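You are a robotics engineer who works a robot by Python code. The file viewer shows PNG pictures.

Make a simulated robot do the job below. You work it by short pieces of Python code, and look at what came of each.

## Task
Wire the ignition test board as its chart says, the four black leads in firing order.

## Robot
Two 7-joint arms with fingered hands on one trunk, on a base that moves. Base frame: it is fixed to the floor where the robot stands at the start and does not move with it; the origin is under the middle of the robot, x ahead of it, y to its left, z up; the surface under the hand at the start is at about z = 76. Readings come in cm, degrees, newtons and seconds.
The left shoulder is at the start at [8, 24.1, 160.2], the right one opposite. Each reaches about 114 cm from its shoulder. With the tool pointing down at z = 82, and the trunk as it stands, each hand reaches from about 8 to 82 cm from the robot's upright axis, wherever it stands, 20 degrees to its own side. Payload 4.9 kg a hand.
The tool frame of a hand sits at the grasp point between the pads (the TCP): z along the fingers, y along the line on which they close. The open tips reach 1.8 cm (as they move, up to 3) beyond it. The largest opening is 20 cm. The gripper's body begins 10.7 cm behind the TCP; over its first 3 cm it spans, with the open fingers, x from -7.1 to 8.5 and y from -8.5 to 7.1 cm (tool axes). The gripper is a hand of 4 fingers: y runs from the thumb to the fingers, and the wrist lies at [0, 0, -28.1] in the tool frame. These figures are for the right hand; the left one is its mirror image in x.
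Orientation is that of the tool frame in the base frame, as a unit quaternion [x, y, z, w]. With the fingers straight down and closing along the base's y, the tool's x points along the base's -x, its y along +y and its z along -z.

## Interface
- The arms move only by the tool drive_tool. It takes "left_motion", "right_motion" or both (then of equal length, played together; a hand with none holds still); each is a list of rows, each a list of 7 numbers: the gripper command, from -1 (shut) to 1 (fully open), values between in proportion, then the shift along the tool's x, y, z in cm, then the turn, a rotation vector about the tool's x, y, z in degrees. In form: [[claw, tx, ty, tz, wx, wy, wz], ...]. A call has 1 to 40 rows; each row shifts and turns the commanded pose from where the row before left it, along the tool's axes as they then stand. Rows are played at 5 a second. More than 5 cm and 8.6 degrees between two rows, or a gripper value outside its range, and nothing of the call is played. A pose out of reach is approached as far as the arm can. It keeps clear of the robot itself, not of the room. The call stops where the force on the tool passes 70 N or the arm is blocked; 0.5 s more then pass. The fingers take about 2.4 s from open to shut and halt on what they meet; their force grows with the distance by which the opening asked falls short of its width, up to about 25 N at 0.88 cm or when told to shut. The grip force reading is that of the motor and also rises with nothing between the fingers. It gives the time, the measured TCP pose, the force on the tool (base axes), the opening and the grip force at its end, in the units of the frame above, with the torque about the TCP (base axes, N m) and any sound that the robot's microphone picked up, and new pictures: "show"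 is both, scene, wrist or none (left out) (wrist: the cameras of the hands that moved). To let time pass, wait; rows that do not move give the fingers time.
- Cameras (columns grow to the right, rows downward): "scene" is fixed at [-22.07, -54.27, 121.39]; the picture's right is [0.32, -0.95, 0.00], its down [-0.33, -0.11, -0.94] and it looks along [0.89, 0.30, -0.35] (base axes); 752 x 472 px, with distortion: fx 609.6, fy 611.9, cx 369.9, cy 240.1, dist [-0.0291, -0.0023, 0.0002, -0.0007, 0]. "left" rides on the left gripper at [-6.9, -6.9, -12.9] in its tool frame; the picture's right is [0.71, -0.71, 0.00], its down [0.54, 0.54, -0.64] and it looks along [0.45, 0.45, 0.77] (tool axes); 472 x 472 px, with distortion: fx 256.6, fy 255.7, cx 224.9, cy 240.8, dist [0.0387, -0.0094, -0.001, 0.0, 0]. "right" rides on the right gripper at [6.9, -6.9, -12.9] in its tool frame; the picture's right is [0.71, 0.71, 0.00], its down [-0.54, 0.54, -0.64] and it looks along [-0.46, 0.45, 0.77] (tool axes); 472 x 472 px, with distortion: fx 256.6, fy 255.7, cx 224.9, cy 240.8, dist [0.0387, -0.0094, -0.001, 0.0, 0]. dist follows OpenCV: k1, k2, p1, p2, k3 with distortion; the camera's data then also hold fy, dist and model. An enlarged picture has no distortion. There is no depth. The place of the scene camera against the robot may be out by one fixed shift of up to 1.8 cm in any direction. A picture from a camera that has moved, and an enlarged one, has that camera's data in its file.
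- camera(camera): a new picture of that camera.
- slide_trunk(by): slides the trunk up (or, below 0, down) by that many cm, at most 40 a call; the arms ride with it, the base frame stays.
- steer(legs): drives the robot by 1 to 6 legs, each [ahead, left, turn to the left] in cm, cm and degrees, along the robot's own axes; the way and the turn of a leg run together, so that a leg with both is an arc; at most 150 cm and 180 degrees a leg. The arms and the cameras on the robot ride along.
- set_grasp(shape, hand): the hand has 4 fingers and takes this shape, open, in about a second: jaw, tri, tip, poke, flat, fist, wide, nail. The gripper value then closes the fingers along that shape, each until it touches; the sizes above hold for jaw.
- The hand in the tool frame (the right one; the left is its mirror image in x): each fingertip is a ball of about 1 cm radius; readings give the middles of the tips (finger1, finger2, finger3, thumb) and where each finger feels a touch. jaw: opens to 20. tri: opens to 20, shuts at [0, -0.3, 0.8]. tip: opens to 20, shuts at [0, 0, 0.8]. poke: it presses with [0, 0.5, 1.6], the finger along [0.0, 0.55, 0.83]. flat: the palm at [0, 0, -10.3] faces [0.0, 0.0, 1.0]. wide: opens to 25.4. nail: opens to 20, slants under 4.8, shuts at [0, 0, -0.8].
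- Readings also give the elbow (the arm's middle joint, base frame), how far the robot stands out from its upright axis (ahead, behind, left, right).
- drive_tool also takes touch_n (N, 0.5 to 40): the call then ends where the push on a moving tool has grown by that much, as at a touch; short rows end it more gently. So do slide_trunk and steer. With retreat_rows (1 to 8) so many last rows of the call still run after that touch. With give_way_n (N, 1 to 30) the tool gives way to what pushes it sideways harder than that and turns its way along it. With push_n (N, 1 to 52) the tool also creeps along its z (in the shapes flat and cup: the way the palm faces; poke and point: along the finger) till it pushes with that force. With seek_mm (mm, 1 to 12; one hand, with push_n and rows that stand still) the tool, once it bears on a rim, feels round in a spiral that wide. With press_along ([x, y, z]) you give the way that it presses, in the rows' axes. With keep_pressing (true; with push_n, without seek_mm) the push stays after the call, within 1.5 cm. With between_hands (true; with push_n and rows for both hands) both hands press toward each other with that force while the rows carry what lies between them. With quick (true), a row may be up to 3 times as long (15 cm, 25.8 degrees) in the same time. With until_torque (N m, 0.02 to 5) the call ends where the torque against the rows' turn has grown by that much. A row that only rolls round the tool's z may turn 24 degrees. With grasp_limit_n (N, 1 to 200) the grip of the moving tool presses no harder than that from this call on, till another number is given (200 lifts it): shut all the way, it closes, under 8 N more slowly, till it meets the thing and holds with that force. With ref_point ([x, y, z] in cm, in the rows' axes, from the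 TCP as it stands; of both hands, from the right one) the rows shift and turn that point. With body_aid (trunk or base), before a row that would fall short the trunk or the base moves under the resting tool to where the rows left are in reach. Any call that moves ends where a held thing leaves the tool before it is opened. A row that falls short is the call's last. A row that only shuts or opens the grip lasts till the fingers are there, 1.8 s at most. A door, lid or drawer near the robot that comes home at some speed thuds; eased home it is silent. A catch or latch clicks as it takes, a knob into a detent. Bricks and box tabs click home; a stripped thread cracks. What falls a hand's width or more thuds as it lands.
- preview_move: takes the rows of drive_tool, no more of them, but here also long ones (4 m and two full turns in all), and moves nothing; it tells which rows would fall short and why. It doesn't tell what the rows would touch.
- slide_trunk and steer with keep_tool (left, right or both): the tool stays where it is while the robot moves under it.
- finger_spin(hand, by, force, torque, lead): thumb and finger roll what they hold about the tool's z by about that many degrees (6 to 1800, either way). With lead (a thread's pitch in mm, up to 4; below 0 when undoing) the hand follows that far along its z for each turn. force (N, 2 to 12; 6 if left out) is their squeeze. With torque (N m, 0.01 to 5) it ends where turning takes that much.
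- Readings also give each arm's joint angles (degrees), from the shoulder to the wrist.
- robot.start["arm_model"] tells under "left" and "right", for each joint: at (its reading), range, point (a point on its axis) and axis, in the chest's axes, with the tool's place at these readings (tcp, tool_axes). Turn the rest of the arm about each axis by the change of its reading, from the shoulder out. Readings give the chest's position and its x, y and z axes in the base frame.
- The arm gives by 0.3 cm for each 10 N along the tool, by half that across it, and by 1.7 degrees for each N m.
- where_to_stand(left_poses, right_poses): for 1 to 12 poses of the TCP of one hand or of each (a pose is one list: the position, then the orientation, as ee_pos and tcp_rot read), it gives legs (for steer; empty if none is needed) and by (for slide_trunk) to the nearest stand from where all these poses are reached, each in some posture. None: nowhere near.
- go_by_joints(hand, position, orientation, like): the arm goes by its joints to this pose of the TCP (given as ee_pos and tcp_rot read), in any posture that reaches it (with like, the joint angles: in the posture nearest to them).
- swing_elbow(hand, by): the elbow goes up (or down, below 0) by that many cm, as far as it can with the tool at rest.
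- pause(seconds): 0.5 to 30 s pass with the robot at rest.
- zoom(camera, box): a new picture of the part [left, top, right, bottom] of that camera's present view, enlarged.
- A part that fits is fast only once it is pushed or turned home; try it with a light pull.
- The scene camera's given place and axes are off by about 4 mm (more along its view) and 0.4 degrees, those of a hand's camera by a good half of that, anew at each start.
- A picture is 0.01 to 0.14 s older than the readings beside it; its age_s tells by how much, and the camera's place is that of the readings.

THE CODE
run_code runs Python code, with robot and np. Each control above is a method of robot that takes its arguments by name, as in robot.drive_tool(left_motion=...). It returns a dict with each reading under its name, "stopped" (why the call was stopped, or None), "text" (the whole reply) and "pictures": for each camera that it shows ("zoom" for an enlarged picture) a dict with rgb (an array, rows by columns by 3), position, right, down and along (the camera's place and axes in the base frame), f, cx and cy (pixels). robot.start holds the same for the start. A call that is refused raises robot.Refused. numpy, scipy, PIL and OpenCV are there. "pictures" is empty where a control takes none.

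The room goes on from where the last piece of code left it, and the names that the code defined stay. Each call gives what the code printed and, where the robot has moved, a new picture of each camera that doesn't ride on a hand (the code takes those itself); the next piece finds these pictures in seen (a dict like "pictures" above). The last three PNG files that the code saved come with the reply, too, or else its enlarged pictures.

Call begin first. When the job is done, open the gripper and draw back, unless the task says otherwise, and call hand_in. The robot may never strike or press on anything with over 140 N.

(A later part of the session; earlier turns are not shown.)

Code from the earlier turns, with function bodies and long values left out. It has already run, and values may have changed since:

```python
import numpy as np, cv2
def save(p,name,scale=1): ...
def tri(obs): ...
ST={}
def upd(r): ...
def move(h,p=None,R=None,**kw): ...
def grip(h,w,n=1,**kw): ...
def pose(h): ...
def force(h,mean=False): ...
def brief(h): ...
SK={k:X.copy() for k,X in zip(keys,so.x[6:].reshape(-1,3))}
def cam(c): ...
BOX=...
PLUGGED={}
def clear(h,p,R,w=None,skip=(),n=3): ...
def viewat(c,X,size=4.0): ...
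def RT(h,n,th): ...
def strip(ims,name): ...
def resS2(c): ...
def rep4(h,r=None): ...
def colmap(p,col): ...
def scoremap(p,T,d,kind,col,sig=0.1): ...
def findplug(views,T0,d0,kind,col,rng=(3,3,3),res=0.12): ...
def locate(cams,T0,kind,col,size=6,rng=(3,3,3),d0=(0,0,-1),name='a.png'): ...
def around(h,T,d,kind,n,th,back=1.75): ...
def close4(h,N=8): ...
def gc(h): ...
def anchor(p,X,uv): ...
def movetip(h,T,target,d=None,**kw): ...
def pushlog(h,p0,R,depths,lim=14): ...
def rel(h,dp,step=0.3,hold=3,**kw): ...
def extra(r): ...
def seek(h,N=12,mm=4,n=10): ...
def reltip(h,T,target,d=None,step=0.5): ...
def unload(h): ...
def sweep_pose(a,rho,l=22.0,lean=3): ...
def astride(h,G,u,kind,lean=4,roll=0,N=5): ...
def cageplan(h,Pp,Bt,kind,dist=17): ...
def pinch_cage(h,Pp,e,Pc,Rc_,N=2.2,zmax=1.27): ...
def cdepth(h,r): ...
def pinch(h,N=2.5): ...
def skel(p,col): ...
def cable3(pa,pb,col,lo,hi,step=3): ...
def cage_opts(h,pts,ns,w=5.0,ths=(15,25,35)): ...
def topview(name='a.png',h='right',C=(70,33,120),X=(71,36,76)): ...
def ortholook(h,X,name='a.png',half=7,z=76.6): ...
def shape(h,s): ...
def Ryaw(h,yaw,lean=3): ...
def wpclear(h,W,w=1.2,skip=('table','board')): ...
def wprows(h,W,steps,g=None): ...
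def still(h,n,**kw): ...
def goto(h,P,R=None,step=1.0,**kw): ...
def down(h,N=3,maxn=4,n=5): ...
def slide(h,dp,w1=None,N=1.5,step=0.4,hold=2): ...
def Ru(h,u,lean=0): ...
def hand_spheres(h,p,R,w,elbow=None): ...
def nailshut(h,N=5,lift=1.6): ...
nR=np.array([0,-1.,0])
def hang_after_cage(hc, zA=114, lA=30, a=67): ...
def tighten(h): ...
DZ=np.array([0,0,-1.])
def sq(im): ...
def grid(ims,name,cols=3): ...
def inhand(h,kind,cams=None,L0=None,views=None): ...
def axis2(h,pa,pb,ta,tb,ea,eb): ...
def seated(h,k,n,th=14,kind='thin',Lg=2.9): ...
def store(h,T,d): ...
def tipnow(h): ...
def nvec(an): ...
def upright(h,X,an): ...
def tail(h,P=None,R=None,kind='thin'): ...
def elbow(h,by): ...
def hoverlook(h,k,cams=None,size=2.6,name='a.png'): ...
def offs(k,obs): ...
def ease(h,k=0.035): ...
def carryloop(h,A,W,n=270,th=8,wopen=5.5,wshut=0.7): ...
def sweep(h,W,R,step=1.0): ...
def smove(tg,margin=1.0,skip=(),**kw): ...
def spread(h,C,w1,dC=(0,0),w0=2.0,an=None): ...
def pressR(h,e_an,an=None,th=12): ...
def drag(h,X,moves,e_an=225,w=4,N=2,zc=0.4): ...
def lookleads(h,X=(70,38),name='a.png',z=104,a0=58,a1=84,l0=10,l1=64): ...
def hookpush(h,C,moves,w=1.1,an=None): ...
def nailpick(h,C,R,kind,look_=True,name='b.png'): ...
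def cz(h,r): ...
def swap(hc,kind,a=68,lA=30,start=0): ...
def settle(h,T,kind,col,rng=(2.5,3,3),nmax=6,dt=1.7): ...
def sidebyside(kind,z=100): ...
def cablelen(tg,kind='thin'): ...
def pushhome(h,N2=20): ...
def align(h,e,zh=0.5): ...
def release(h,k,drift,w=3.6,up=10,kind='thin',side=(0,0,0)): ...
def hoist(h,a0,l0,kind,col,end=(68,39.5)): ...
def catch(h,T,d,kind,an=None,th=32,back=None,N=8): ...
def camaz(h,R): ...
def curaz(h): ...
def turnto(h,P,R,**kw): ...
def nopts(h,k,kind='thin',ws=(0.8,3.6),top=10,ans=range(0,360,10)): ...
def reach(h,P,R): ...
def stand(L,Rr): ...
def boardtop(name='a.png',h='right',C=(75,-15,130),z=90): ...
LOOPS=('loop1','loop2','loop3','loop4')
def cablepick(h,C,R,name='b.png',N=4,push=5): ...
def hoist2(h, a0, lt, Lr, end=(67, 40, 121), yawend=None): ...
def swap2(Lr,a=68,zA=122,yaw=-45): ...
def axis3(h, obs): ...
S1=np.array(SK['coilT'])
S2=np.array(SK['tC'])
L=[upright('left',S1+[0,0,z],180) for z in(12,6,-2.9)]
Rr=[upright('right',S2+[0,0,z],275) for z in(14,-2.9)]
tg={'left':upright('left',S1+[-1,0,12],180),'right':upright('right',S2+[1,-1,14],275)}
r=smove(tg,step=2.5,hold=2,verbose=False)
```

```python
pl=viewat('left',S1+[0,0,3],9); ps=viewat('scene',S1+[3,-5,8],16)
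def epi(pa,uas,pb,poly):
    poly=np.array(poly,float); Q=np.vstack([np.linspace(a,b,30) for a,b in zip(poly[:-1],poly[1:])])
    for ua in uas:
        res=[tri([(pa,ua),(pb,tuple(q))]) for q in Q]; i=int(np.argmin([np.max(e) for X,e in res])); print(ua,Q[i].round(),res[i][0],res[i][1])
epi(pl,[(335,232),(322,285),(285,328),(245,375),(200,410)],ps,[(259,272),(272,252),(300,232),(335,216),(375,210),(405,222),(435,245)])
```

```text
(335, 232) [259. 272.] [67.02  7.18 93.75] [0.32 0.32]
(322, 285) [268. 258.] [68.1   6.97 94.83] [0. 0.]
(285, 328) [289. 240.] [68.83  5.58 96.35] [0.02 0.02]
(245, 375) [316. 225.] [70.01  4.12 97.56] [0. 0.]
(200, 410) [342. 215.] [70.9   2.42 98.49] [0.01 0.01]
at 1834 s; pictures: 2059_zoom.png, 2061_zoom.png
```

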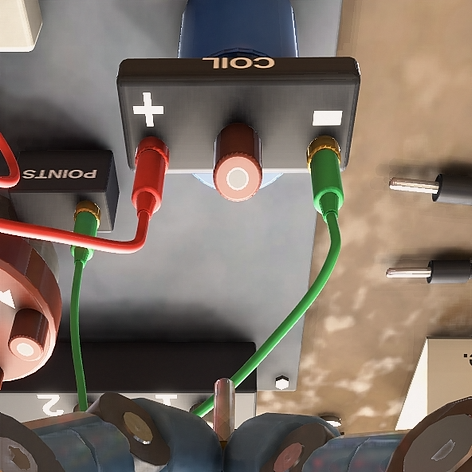

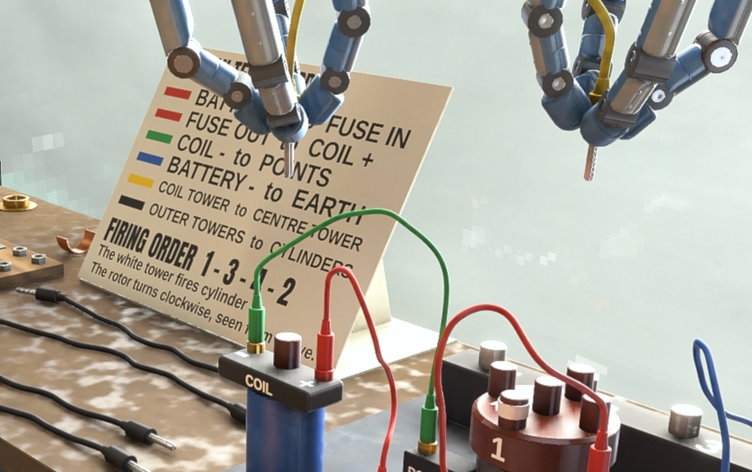

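```python
r=smove({'left':upright('left',S1+[-3.8,0,8],180),'right':upright('right',S2+[0,0,12],275)},step=1.5,verbose=False,skip=LOOPS)
for w in([-3.5,0,2.0],[0,0,1.3]):
    r=smove({'left':upright('left',S1+w,180)},step=0.6,verbose=False,skip=LOOPS+('coilT',),margin=0.2,touch_n=4,hold=2); print(r['stopped'],force('left'))
rep4('left',r)
vs=hoverlook('left','coilT',cams=('left','scene')); save(viewat('scene',S1+[3,-3,5],12),'b.png')
```

```text
None [ 1.09  0.9  -0.3 ]
None [-0.83  0.79 -0.5 ]
left p=[67.18  3.59 96.06] F=[-0.83  0.79 -0.5 ] w=1.47 gf=25.1 [[-1.5, 0.01, 0.67], [-0.04, 1.39, 0.69], [1.25, -0.07, 0.71], [-0.01, -1.44, 0.67]] [[-0.92, -0.06, 0.9], [-0.03, 0.71, 0.62], [0.64, 0.05, 0.6], [-0.1, -0.86, 0.81]]
left hole score 0.5 uv [239.56 179.69] at [66.94  3.77 89.82] tip-hole [ 0.43 -0.13  1.11] tip uv [229.02 269.77]
scene hole score -0.1 uv [363.32 264.39] at [67.34  3.93 89.82] tip-hole [ 0.03 -0.29  1.11] tip uv [379.04 201.84]
at 1841 s; pictures: scene, a.png, b.png
```

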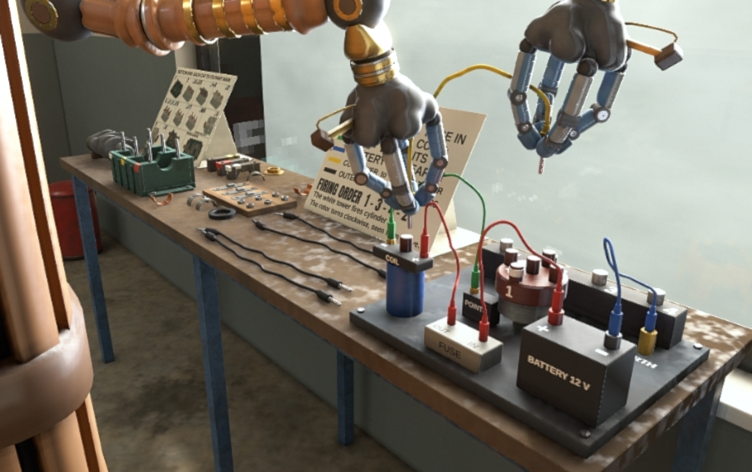

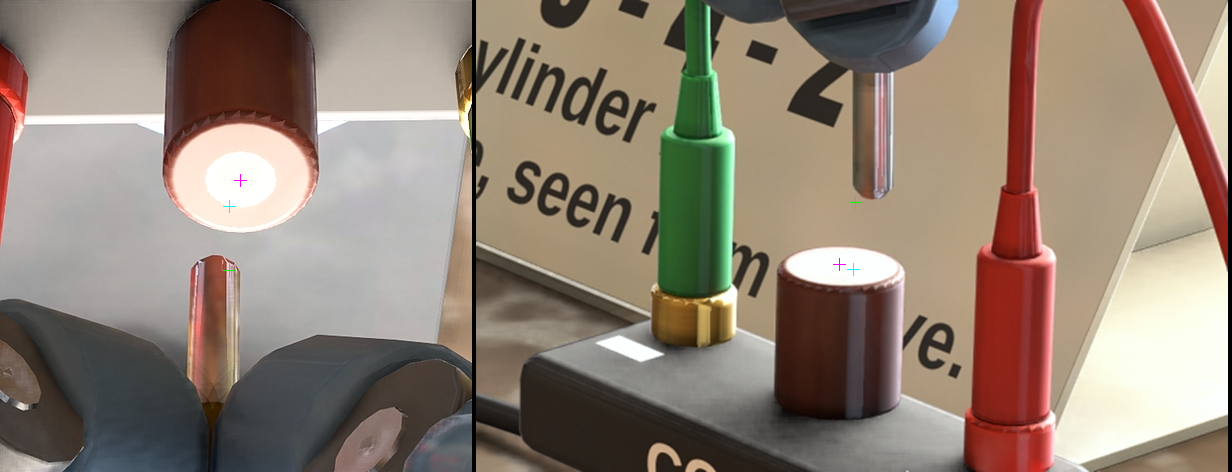

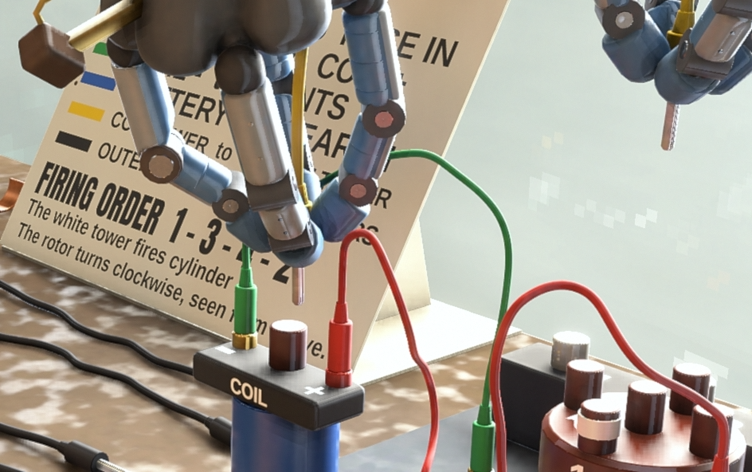

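```python
e=offs('coilT',[(vs[0],(240.5,180),(214,264)),(vs[1],(366,266),(399,195))])
T,d=axis3('left',[(vs[0],(214,264),(213,400)),(vs[1],(399,195),(397,72))])
align('left',e); vs=hoverlook('left','coilT',cams=('left','scene'))
```

```text
tip-socket [ 0.32 -0.34  1.17] [0.03 0.03]
left tip [67.42  3.41 90.98] [0.15 0.15] d [ 0.05 -0.   -1.  ] tip-gc [ 0.08 -0.1  -4.29]
rel [-0.32  0.34 -0.67] got [-0.4   0.39 -0.52] F [-0.28 -0.54 -0.54] 
left hole score 38.9 uv [244.45 253.04] at [67.72  3.97 89.82] tip-hole [-0.75  0.06  0.59] tip uv [248.31 243.9 ]
scene hole score -0.2 uv [393.26 246.87] at [67.42  3.77 89.82] tip-hole [-0.45  0.26  0.59] tip uv [361.37 213.09]
at 1842 s; pictures: scene, a.png
```

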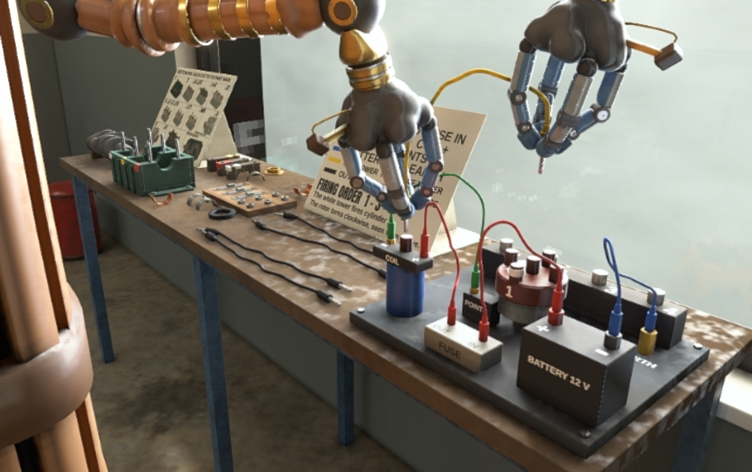

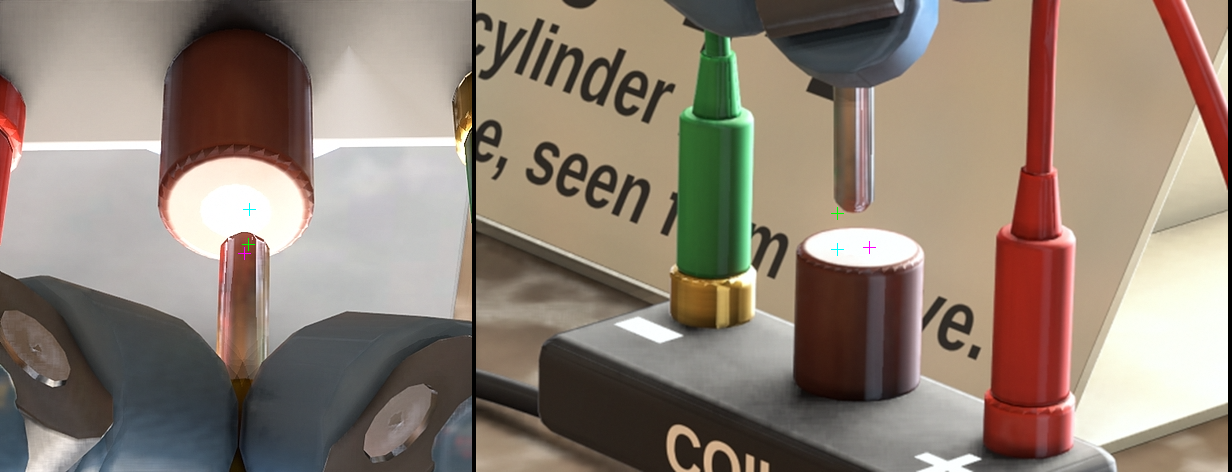

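```python
e=offs('coilT',[(vs[0],(236,211),(244,241)),(vs[1],(384,248),(379,208))])
if np.linalg.norm(e[:2])>0.1: align('left',e,0.35)
z0=pose('left')[0][2]
snap=pushhome('left')
strip([viewat('left',S1+[0,0,1],3.5),viewat('scene',S1+[0,0,1.5],5)],'a.png')
```

```text
tip-socket [-0.07  0.1   0.63] [0.03 0.03]
rel [ 0.07 -0.1  -0.28] got [ 0.14 -0.17 -0.35] F [ 0.13  0.21 -0.16] 
rel [-0.07  0.08  0.  ] got [0.03 0.03 0.04] F [-0.21 -0.04 -0.3 ] 
seek [ 0.    0.04 -2.12] [-0.17 -0.1  -1.1 ] 1849.9 ['the left tool went since the first touch: [0.11, -0.12, -0.79]', 'stopped in row 10 (left hand): it sank and bears again, or is held from two sides; the commanded pose is now the measured one']
seek [ 0.05  0.02 -0.86] [ 0.61  0.72 13.7 ] 1852.2 []
seek [ 0.04 -0.05 -0.37] [-0.73  2.95 20.9 ] 1854.4 ['heard: snap']
sank 3.35 snap True tip [67.13  3.9  86.74]
left p=[67.04  3.83 91.88] F=[-0.73  2.95 20.9 ] w=1.5 gf=24.8 [[-1.36, -0.02, 0.73], [-0.04, 1.39, 0.69], [1.34, -0.04, 0.7], [-0.06, -1.35, 0.67]] [[-0.81, 0.03, 0.82], [-0.03, 0.8, 0.65], [0.71, 0.08, 0.56], [-0.02, -0.78, 0.73]]
at 1854 s; pictures: scene, a.png
```

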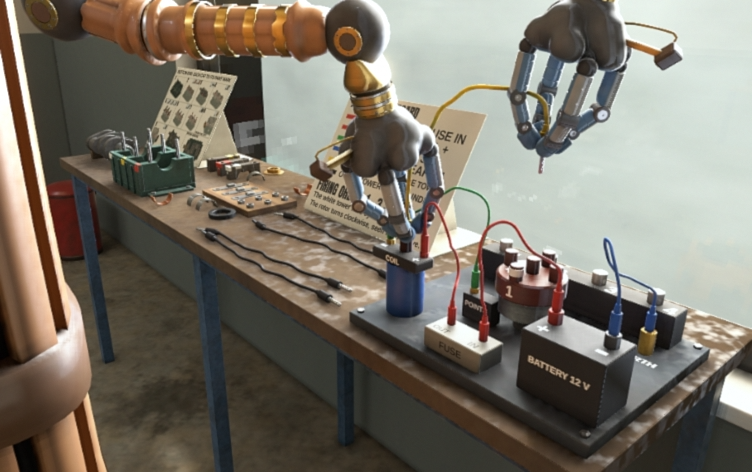

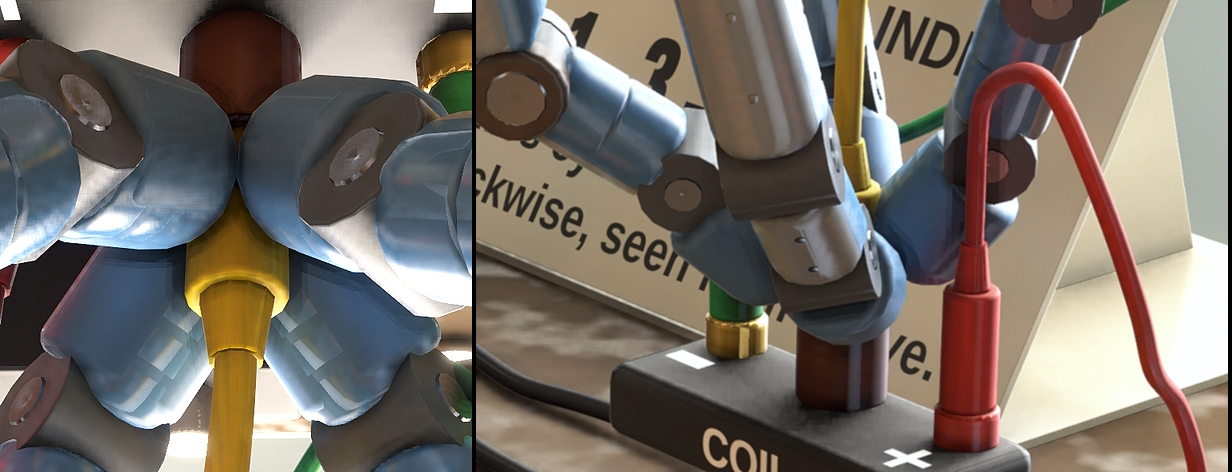

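```python
r=release('left','coilT',drift=(-7,1,0),w=3.6,up=9,kind='thick'); print(r['stopped'],force('left'))
strip([viewat('left',S1+[0,0,4],7),viewat('scene',S1+[3,-5,8],16)],'a.png')
```

```text
rel [0.  0.  0.6] got [0.02 0.01 0.05] F [ 0.6  -0.93  4.68] 
rel [0.   0.   0.11] got [-0.15 -0.02 -0.15] F [-0.46 -0.17  2.37] 
rel [0.  0.  0.5] got [0.1  0.17 0.62] F [-0.36 -0.57  0.3 ] 
left p=[ 59.93   4.89 101.3 ] F=[-0.5   0.05 -0.5 ] w=3.44 gf=0.1 q=[81.0, 32.0, -139.3, 126.0, 3.9, -91.8, 18.8] err=0.14cm 0.0deg
None [-0.5   0.05 -0.5 ]
at 1866 s; pictures: scene, a.png
```

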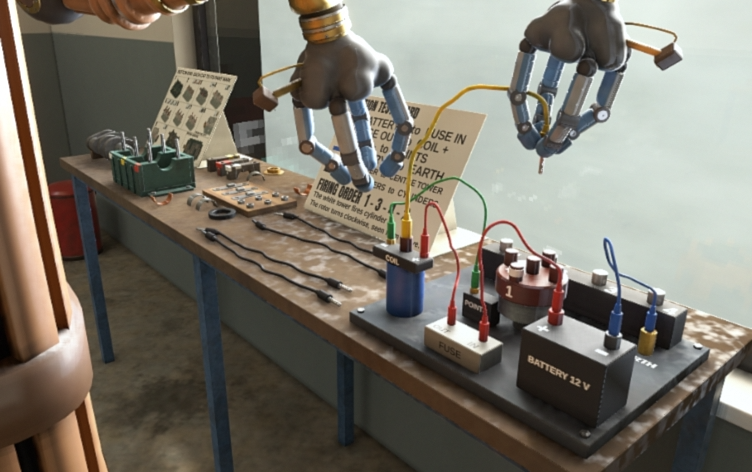

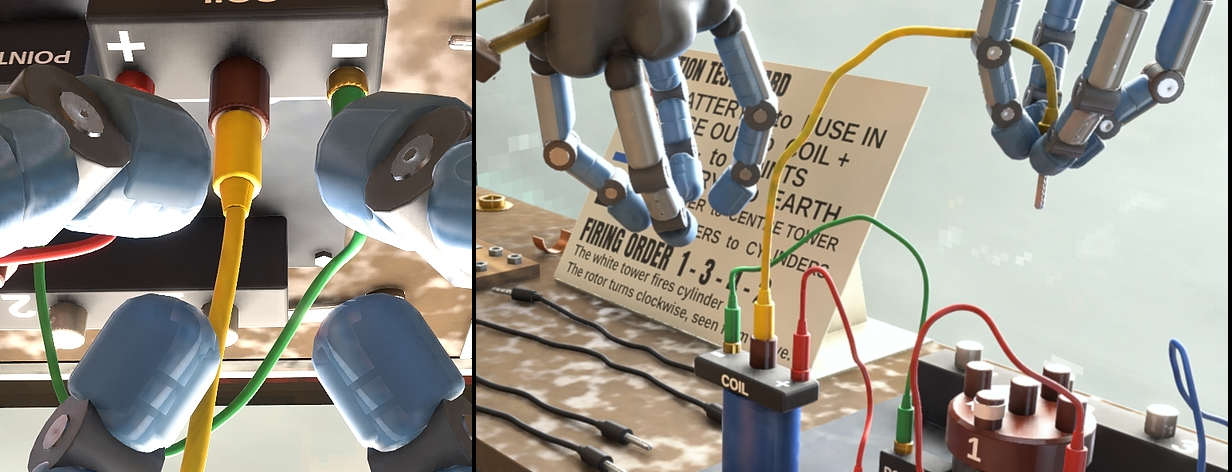

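```python
p,R=pose('left'); smove({'left':(p+[0,6,6],R)},step=2.5,verbose=False)
turnto('left',[66,30,110],RT('left',nvec(150),5))
r=smove({'right':upright('right',S2+[0,0,6],275)},step=1.5,verbose=False,skip=LOOPS)
r=smove({'right':upright('right',S2+[0,0,1.3],275)},step=0.7,verbose=False,skip=LOOPS+('tC',),margin=0.2,touch_n=4,hold=2); print(r['stopped'],force('right'))
vs=hoverlook('right','tC',cams=('right','scene'))
```

```text
None [0.15 0.91 0.2 ]
right hole score 192.5 uv [233.77 192.79] at [ 77.35 -11.47  88.61] tip-hole [-0.08  0.26  1.27] tip uv [237.96 277.88]
scene hole score -0.2 uv [393.34 267.33] at [ 77.77 -11.45  88.61] tip-hole [-0.5   0.24  1.27] tip uv [367.87 191.6 ]
at 1876 s; pictures: scene, a.png
```

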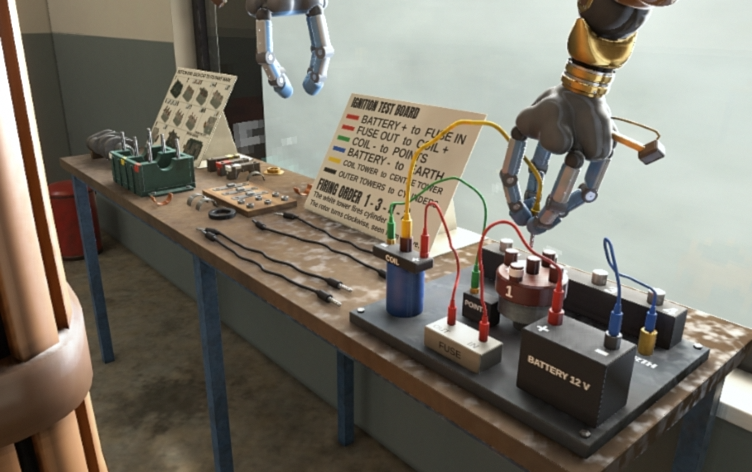

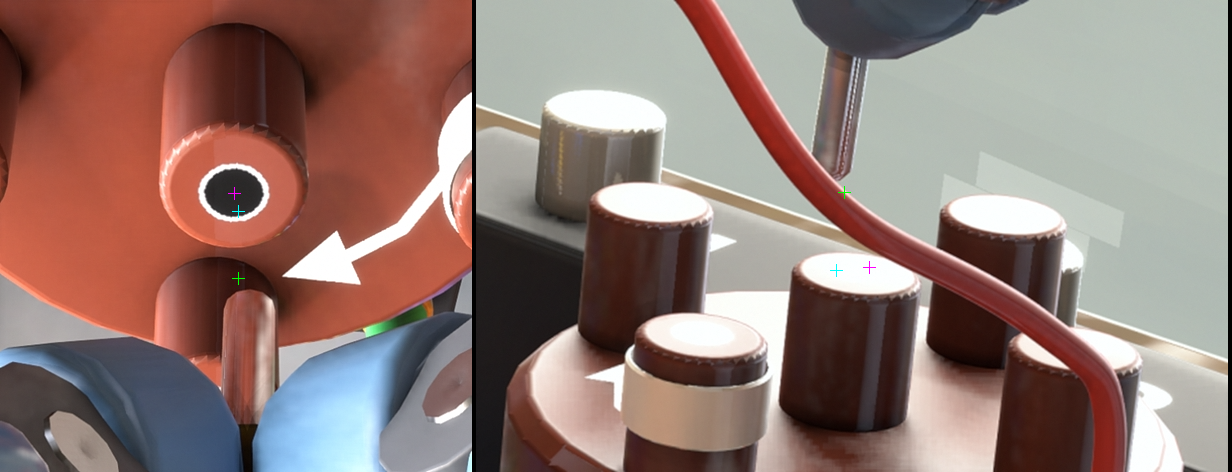

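```python
def remeasure(h,k,vs,so,ss,to,eo,ts,es,an,zh=0.5):
    S=np.array(SK[k]); a0=anchor(vs[0],S,so)[0]; a1=anchor(vs[1],S,ss)[0]
    T,d=axis3(h,[(a0,to,eo),(a1,ts,es)]); print('tip-socket',T-S); store(h,T,d)
    P,R=upright(h,S+[0,0,zh],an)
    ang=np.degrees(np.arccos(np.clip(d@DZ,-1,1))); print('tilt',ang)
    if ang>2.0:
        move(h,P+[0,0,0.3],R,step=0.5,hold=2,verbose=False); T2,_=tipnow(h); align(h,T2-S,zh)
    else: align(h,T-S,zh)
    return hoverlook(h,k,cams=(h,'scene'))
vs=remeasure('right','tC',vs,(234,192),(381,273),(250,298),(248,420),(355,176),(371,60),275)
```

```text
right tip [ 77.11 -11.07  90.07] [0.03 0.03] d [-0.02  0.03 -1.  ] tip-gc [-0.1   0.05 -4.05]
tip-socket [-0.24  0.44  1.46]
right TIP [ 0.87 -0.84  4.73] AX [ 0.18 -0.16  0.97]
tilt 1.7908844412295968
rel [ 0.24 -0.44 -0.96] got [ 0.14 -0.63 -0.84] F [ 0.09 -0.28 -0.37] 
rel [0.09 0.18 0.  ] got [ 0.07  0.17 -0.17] F [ 0.02  0.09 -0.11] 
right hole score 131.2 uv [239.78 230.66] at [ 77.25 -11.39  88.61] tip-hole [ 0.08 -0.13  0.45] tip uv [234.5  246.59]
scene hole score -0.5 uv [374.91 242.08] at [ 77.51 -11.39  88.61] tip-hole [-0.18 -0.13  0.45] tip uv [377.74 219.27]
at 1879 s; pictures: scene, a.png
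```

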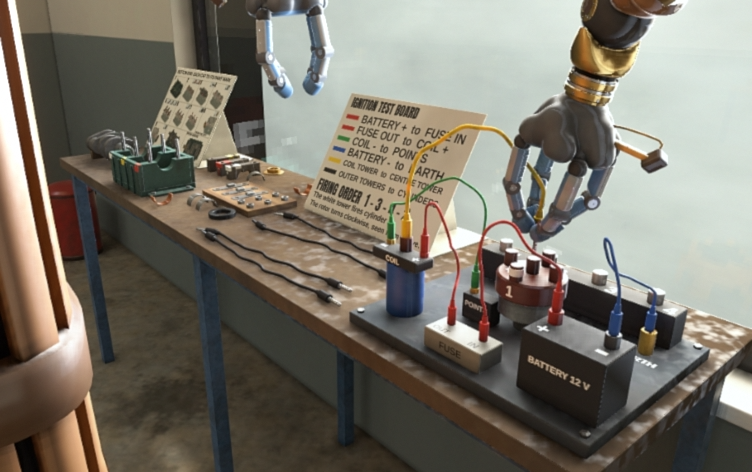

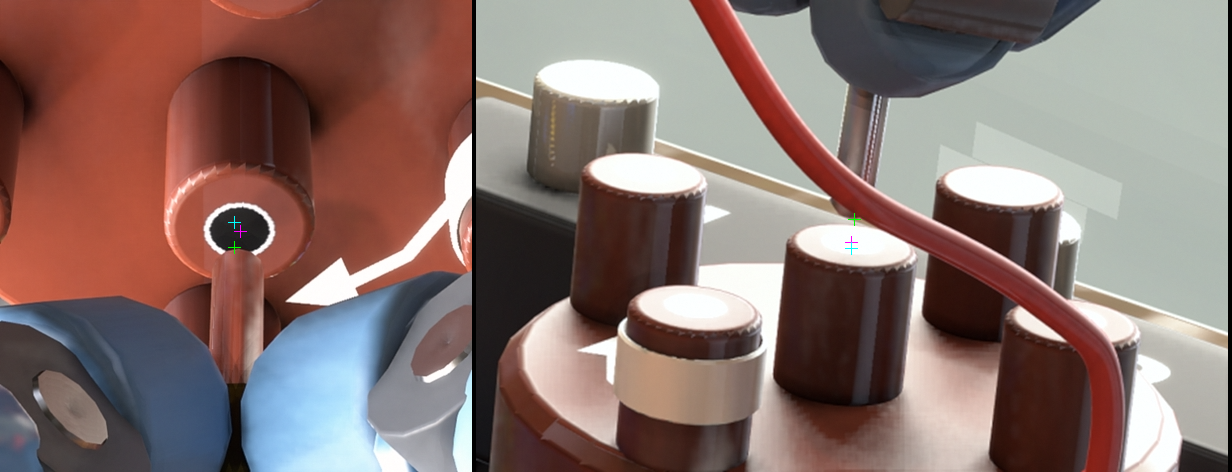

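```python
snap=pushhome('right')
strip([viewat('right',S2+[0,0,1],3.5),viewat('scene',S2+[0,0,1.5],5)],'a.png')
```

```text
seek [-0.1  -0.03 -2.38] [-1.15 -0.23  0.4 ] 1885.2 ['the right tool went since the first touch: [0.02, 0.07, -0.75]', 'stopped in row 10 (right hand): it sank and bears again, or is held from two sides; the commanded pose is now the measured one']
seek [ 0.17  0.06 -0.77] [-1.73 -0.81 11.8 ] 1887.6 ['heard: snap']
sank 3.15 snap True tip [ 77.41 -11.65  85.91]
right p=[ 77.44 -11.58  90.79] F=[-1.73 -0.81 11.8 ] w=1.34 gf=24.8 [[1.54, 0.11, 0.71], [0.09, 1.28, 0.7], [-1.37, 0.07, 0.71], [0.07, -1.52, 0.71]] [[0.86, -0.09, 0.79], [0.1, 0.55, 0.57], [-0.68, 0.02, 0.51], [0.06, -0.88, 0.77]]
at 1888 s; pictures: scene, a.png
```

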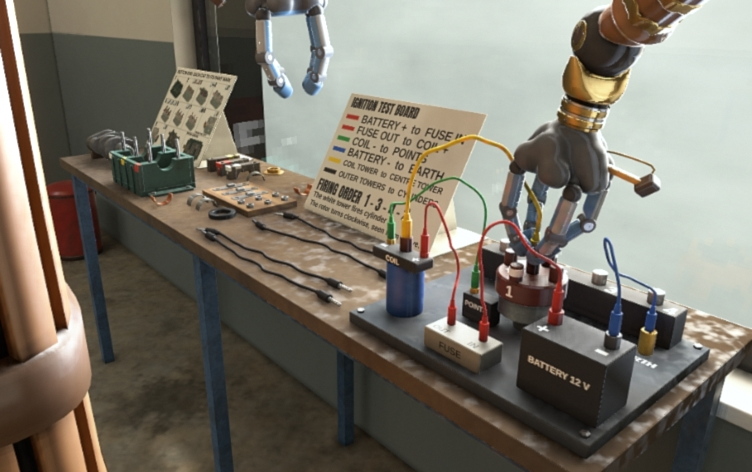

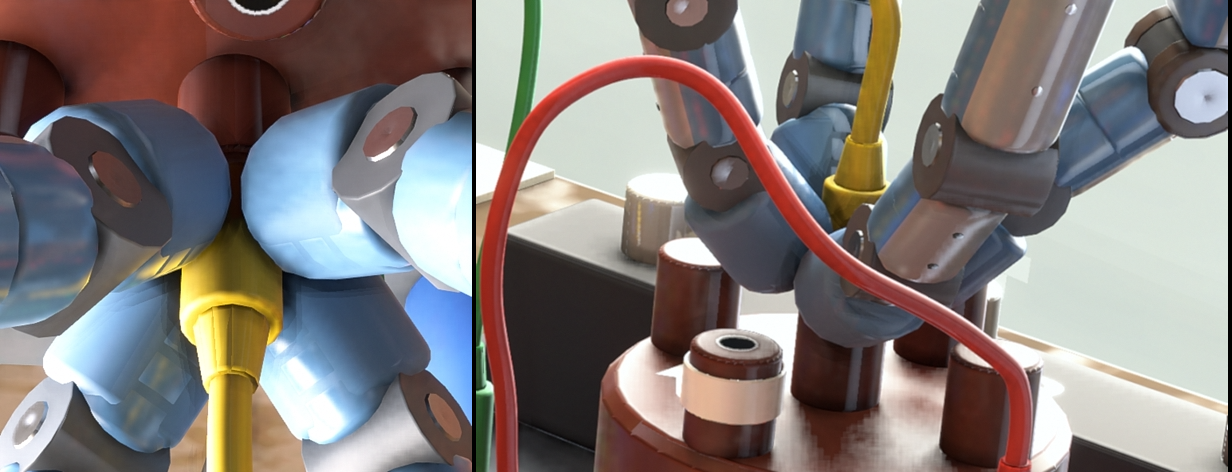

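```python
r=seek('right',N=18,mm=0,n=6)
r=release('right','tC',drift=(0.5,-7,0),w=3.6,up=11,kind='thick'); print(r['stopped'],force('right'))
strip([viewat('right',S2+[0,0,3],7),viewat('scene',S2+[-4,5,6],16)],'a.png')
```

```text
seek [-0.03  0.01 -0.22] [-3.3  -2.47 17.2 ] 1889.0 []
rel [0.   0.   0.53] got [-0.01  0.01  0.03] F [-1.58 -1.31  6.76] 
rel [0.   0.   0.18] got [-0.01  0.    0.02] F [-0.61 -1.31  2.44] 
rel [0.  0.  0.5] got [0.04 0.03 0.47] F [-0.4   0.46  0.3 ] 
right p=[ 77.68 -18.51 102.05] F=[ 0.34  0.79 -0.3 ] w=3.52 gf=0.0 q=[51.4, 69.5, -118.2, 100.8, 71.9, -57.4, -84.0] err=0.09cm 0.0deg
None [ 0.34  0.79 -0.3 ]
at 1900 s; pictures: scene, a.png
```

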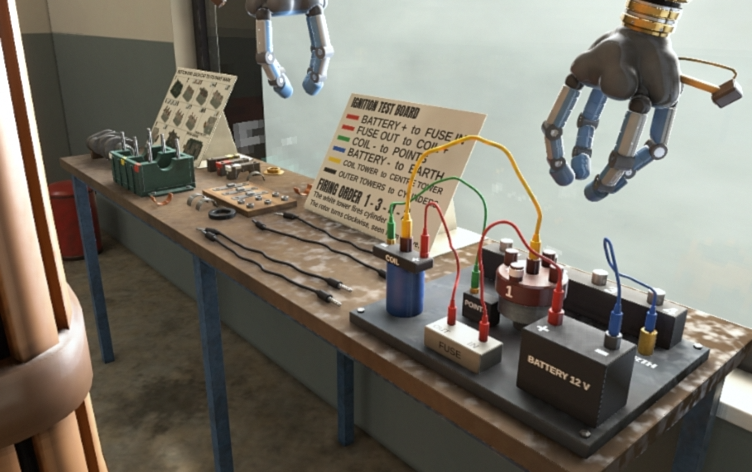

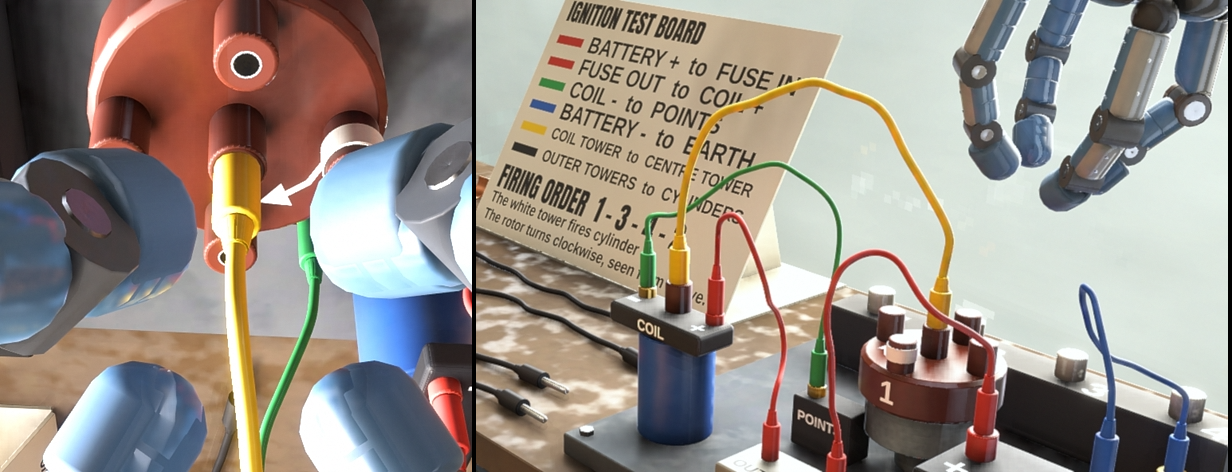

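```python
p,R=pose('right'); smove({'right':(p+[0,-3,12],R)},step=3,verbose=False)
BOX['loop5']=([66,-12.5,92],[79,5,104]); LOOPS=LOOPS+('loop5',)
pz=boardtop('a.png'); ptop=cam('right'); save(pz,'c.png'); psc=viewat('scene',[74,-6,94],16)
turnto('right',[66,-30,114],RT('right',nR,14)); grip('right',5.5,n=1)
pL=lookleads('left',(70,38),'b.png',a0=57,a1=86,l0=9,l1=63)
```

```text
at 1918 s; pictures: scene, a.png, c.png, b.png
```

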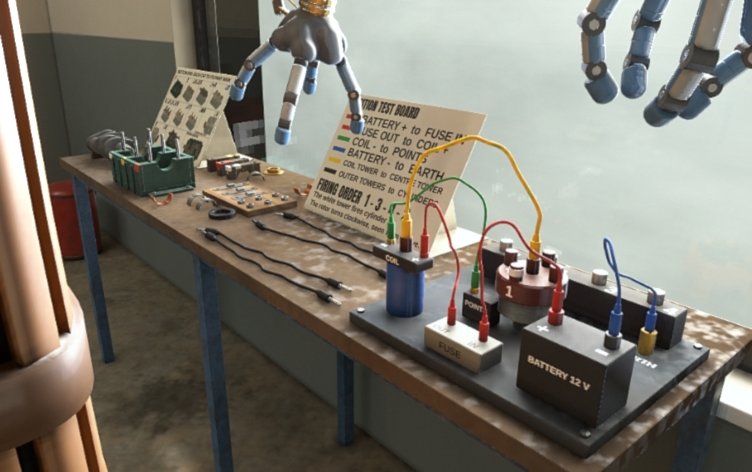

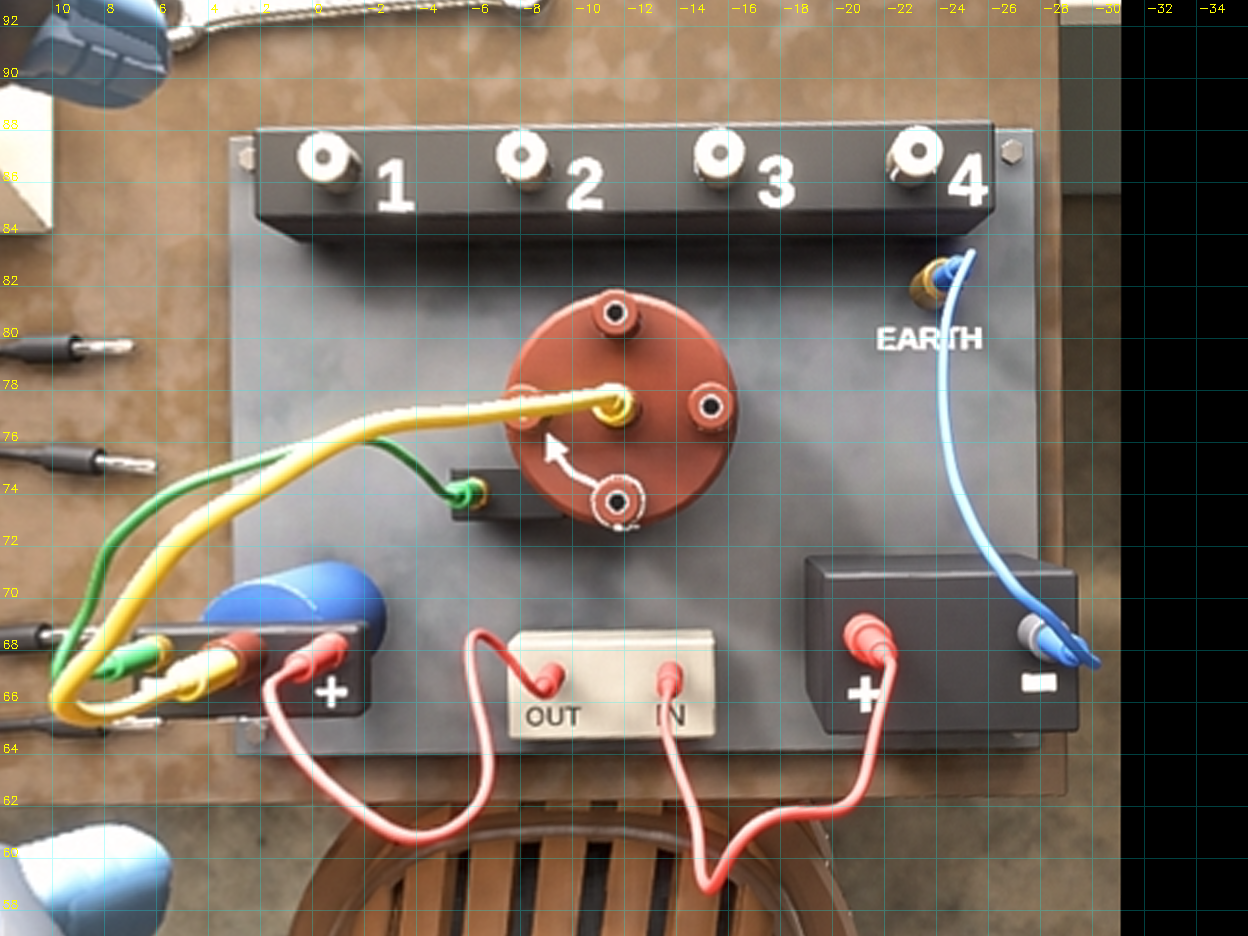

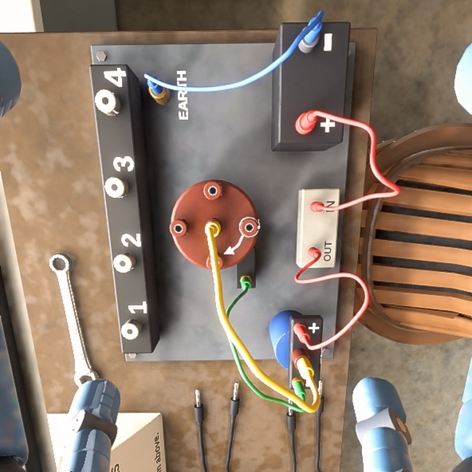

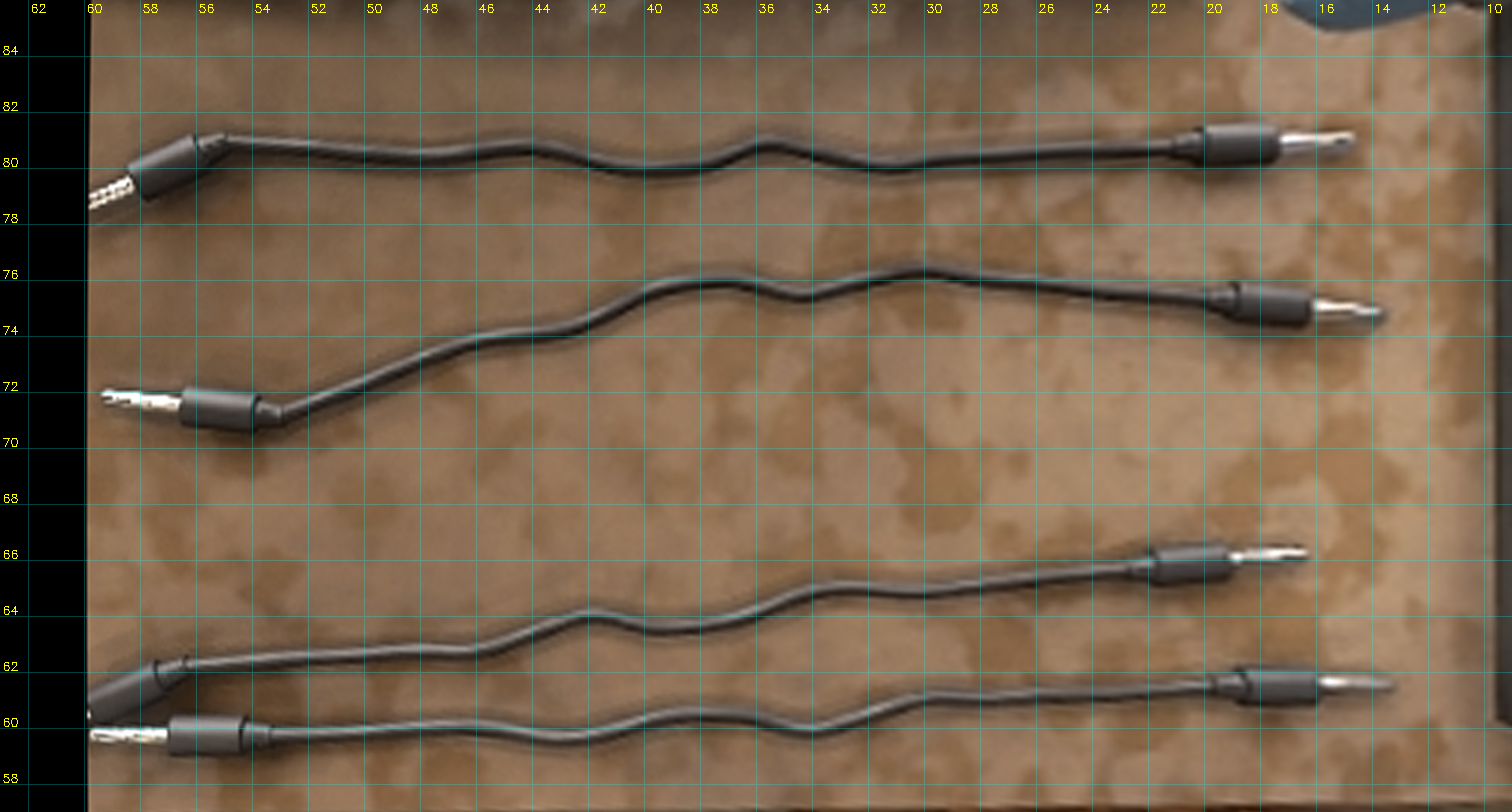

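```python
P0=dict(PLUGGED); print(P0)
def nopts2(h,k,ws=(1.4,2.6,3.6),top=7,ans=range(0,360,5)):
    out=[]
    for an in ans:
        P,R=upright(h,np.array(SK[k])-[0,0,2.8],an)
        c=[clear(h,P+[0,0,0.4*(i>0)],R,w,skip=(k,)+LOOPS,n=1)[0] for i,w in enumerate(ws)]
        out.append((an,[x[0] for x in c],c[1][1]))
    best=sorted(sorted(out,key=lambda o:-min(o[1][0],o[1][1]+0.2))[:top])
    print(h,k,best)
for t,c in(('tw','c1'),('tL','c3'),('tB','c4'),('tR','c2')):
    for h in('left','right'): nopts2(h,t)
    PLUGGED[t]=True
    for h in('left','right'): nopts2(h,c,top=5,ans=range(0,360,15))
    PLUGGED[c]=True
PLUGGED.clear(); PLUGGED.update(P0)
```

```text
{'bat+': True, 'fin': True, 'fout': True, 'coil+': True, 'coil-': True, 'pts': True, 'bat-': True, 'earth': True, 'coilT': True, 'tC': True}
left tw [(85, [0.76, 0.66, 0.54], 'plug_tC'), (170, [0.77, 0.53, 0.41], 'plug_tC'), (175, [0.91, 0.71, 0.65], 'plug_tC'), (180, [1.04, 0.91, 0.89], 'plug_tC'), (185, [0.96, 0.79, 0.74], 'plug_tC'), (190, [0.82, 0.6, 0.5], 'plug_tC'), (275, [0.72, 0.64, 0.54], 'plug_tC')]
right tw [(0, [0.79, 0.91, 1.0], 'plug_tC'), (90, [0.73, 0.72, 0.64], 'plug_tC'), (175, [0.71, 0.56, 0.52], 'plug_tC'), (180, [0.88, 0.77, 0.78], 'plug_tC'), (185, [0.72, 0.57, 0.54], 'plug_tC'), (270, [0.74, 0.81, 0.74], 'plug_tC'), (275, [0.73, 0.61, 0.52], 'plug_tC')]
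left c1 [(0, [1.69, 1.94, 1.81], 'block'), (15, [1.69, 1.94, 1.82], 'block'), (30, [1.69, 1.94, 1.85], 'block'), (45, [1.69, 1.94, 1.87], 'block'), (60, [1.69, 1.94, 1.86], 'block')]
right c1 [(0, [1.53, 1.82, 1.74], 'block'), (15, [1.53, 1.82, 1.74], 'block'), (30, [1.53, 1.82, 1.77], 'block'), (45, [1.53, 1.82, 1.78], 'block'), (60, [1.53, 1.82, 1.78], 'block')]
left tL [(80, [0.78, 0.54, 0.42], 'plug_tC'), (85, [0.92, 0.73, 0.52], 'plug_tC'), (90, [1.04, 0.73, 0.42], 'plug_tw'), (95, [0.97, 0.67, 0.36], 'plug_tw'), (100, [0.83, 0.6, 0.36], 'plug_tC'), (105, [0.66, 0.41, 0.26], 'plug_tC'), (355, [0.75, 0.62, 0.3], 'plug_tw')]
right tL [(5, [0.46, 0.23, -0.06], 'plug_tw'), (80, [0.54, 0.36, 0.18], 'plug_tC'), (85, [0.65, 0.34, 0.03], 'plug_tw'), (90, [0.56, 0.26, -0.05], 'plug_tw'), (95, [0.53, 0.24, -0.04], 'plug_tw'), (100, [0.54, 0.3, 0.05], 'plug_tw'), (350, [0.4, 0.19, -0.04], 'plug_tw')]
left c3 [(0, [1.69, 1.94, 1.82], 'block'), (15, [1.69, 1.94, 1.84], 'block'), (30, [1.69, 1.95, 1.88], 'block'), (45, [1.69, 1.95, 1.88], 'block'), (60, [1.69, 1.95, 1.88], 'block')]
right c3 [(0, [1.53, 1.83, 1.74], 'block'), (15, [1.53, 1.83, 1.75], 'block'), (30, [1.53, 1.83, 1.79], 'block'), (45, [1.53, 1.84, 1.79], 'block'), (60, [1.53, 1.84, 1.79], 'block')]
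left tB [(0, [1.07, 0.75, 0.43], 'plug_tL'), (5, [0.98, 0.7, 0.39], 'plug_tL'), (10, [0.84, 0.61, 0.39], 'plug_tC'), (15, [0.68, 0.43, 0.28], 'plug_tC'), (265, [0.76, 0.65, 0.33], 'plug_tL'), (350, [0.79, 0.55, 0.43], 'plug_tC'), (355, [0.93, 0.74, 0.53], 'plug_tC')]
right tB [(0, [0.6, 0.29, -0.03], 'plug_tL'), (5, [0.57, 0.28, -0.02], 'plug_tL'), (10, [0.55, 0.33, 0.06], 'plug_tL'), (260, [0.4, 0.22, -0.02], 'plug_tL'), (275, [0.47, 0.26, -0.04], 'plug_tL'), (350, [0.54, 0.37, 0.2], 'plug_tC'), (355, [0.69, 0.37, 0.05], 'plug_tL')]
left c4 [(0, [1.71, 1.97, 1.84], 'block'), (15, [1.71, 1.97, 1.87], 'block'), (30, [1.71, 1.98, 1.91], 'block'), (75, [1.71, 1.97, 1.89], 'block'), (90, [1.71, 1.97, 1.84], 'block')]
right c4 [(0, [1.56, 1.85, 1.76], 'block'), (15, [1.56, 1.85, 1.78], 'block'), (30, [1.56, 1.86, 1.81], 'block'), (75, [1.56, 1.86, 1.81], 'block'), (90, [1.56, 1.85, 1.77], 'block')]
left tR [(255, [0.62, 0.36, 0.19], 'plug_tC'), (260, [0.79, 0.54, 0.31], 'plug_tC'), (265, [0.92, 0.62, 0.3], 'plug_tw'), (270, [0.98, 0.67, 0.35], 'plug_tw'), (275, [0.97, 0.71, 0.4], 'plug_tB'), (280, [0.83, 0.6, 0.41], 'plug_tC'), (285, [0.67, 0.42, 0.27], 'plug_tC')]
right tR [(255, [0.33, 0.16, 0.03], 'plug_tC'), (260, [0.42, 0.19, -0.04], 'plug_tw'), (265, [0.41, 0.13, -0.14], 'plug_tw'), (270, [0.45, 0.15, -0.14], 'plug_tw'), (275, [0.55, 0.24, -0.06], 'plug_tw'), (280, [0.54, 0.35, 0.08], 'plug_tB'), (285, [0.33, 0.17, 0.04], 'plug_tC')]
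left c2 [(0, [1.72, 1.97, 1.85], 'block'), (15, [1.72, 1.97, 1.86], 'block'), (30, [1.72, 1.97, 1.9], 'block'), (75, [1.72, 1.97, 1.87], 'block'), (90, [1.72, 1.97, 1.85], 'block')]
right c2 [(0, [1.56, 1.86, 1.77], 'block'), (15, [1.56, 1.86, 1.77], 'block'), (30, [1.56, 1.86, 1.81], 'block'), (75, [1.56, 1.79, 1.63], 'plug_tB'), (90, [1.56, 1.7, 1.55], 'plug_tB')]
at 1918 s; pictures: none, as the robot has not moved
```

```python
R=Ryaw('left',-7,0); print(reach('left',[74.1,44.5,76.5],R),reach('left',[67,40,121],Ryaw('left',0,0)))
r=cablepick('left',(74.1,44.5),R); print(cz('left',r))
```

```text
([], -20.0) ([], 0.0)
rel [ 0.    0.   -1.05] got [ 0.13  0.09 -0.99] F [ 0.88 -0.29  0.2 ] 
left p=[74.21 44.39 76.18] F=[-0.6  0.8  5.3] w=1.7 gf=0.0 [[-0.01, 1.79, -0.81], [-0.02, -1.72, -0.81]] [None, [-0.02, 1.81, 0.09], None, [-0.04, -1.73, 0.1]] None
left p=[74.19 44.4  76.27] F=[-0.17 -0.1   7.5 ] w=0.0 gf=3.9 [[-14.13, -0.08, -0.86], [-0.07, 1.1, -0.76], [13.98, 0.01, -0.75], [-0.07, -0.86, -0.68]] [None, [-0.09, 0.68, 0.15], None, [0.01, -0.7, 0.2]]
left p=[74.3  44.38 77.59] F=[-0.29 -0.29 -0.2 ] w=0.0 gf=4.0 [[-12.66, 0.03, 0.1], [-0.07, 1.1, -0.76], [13.06, 0.05, -0.13], [-0.07, -0.86, -0.68]] None
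None
at 1938 s; pictures: scene, b.png
```

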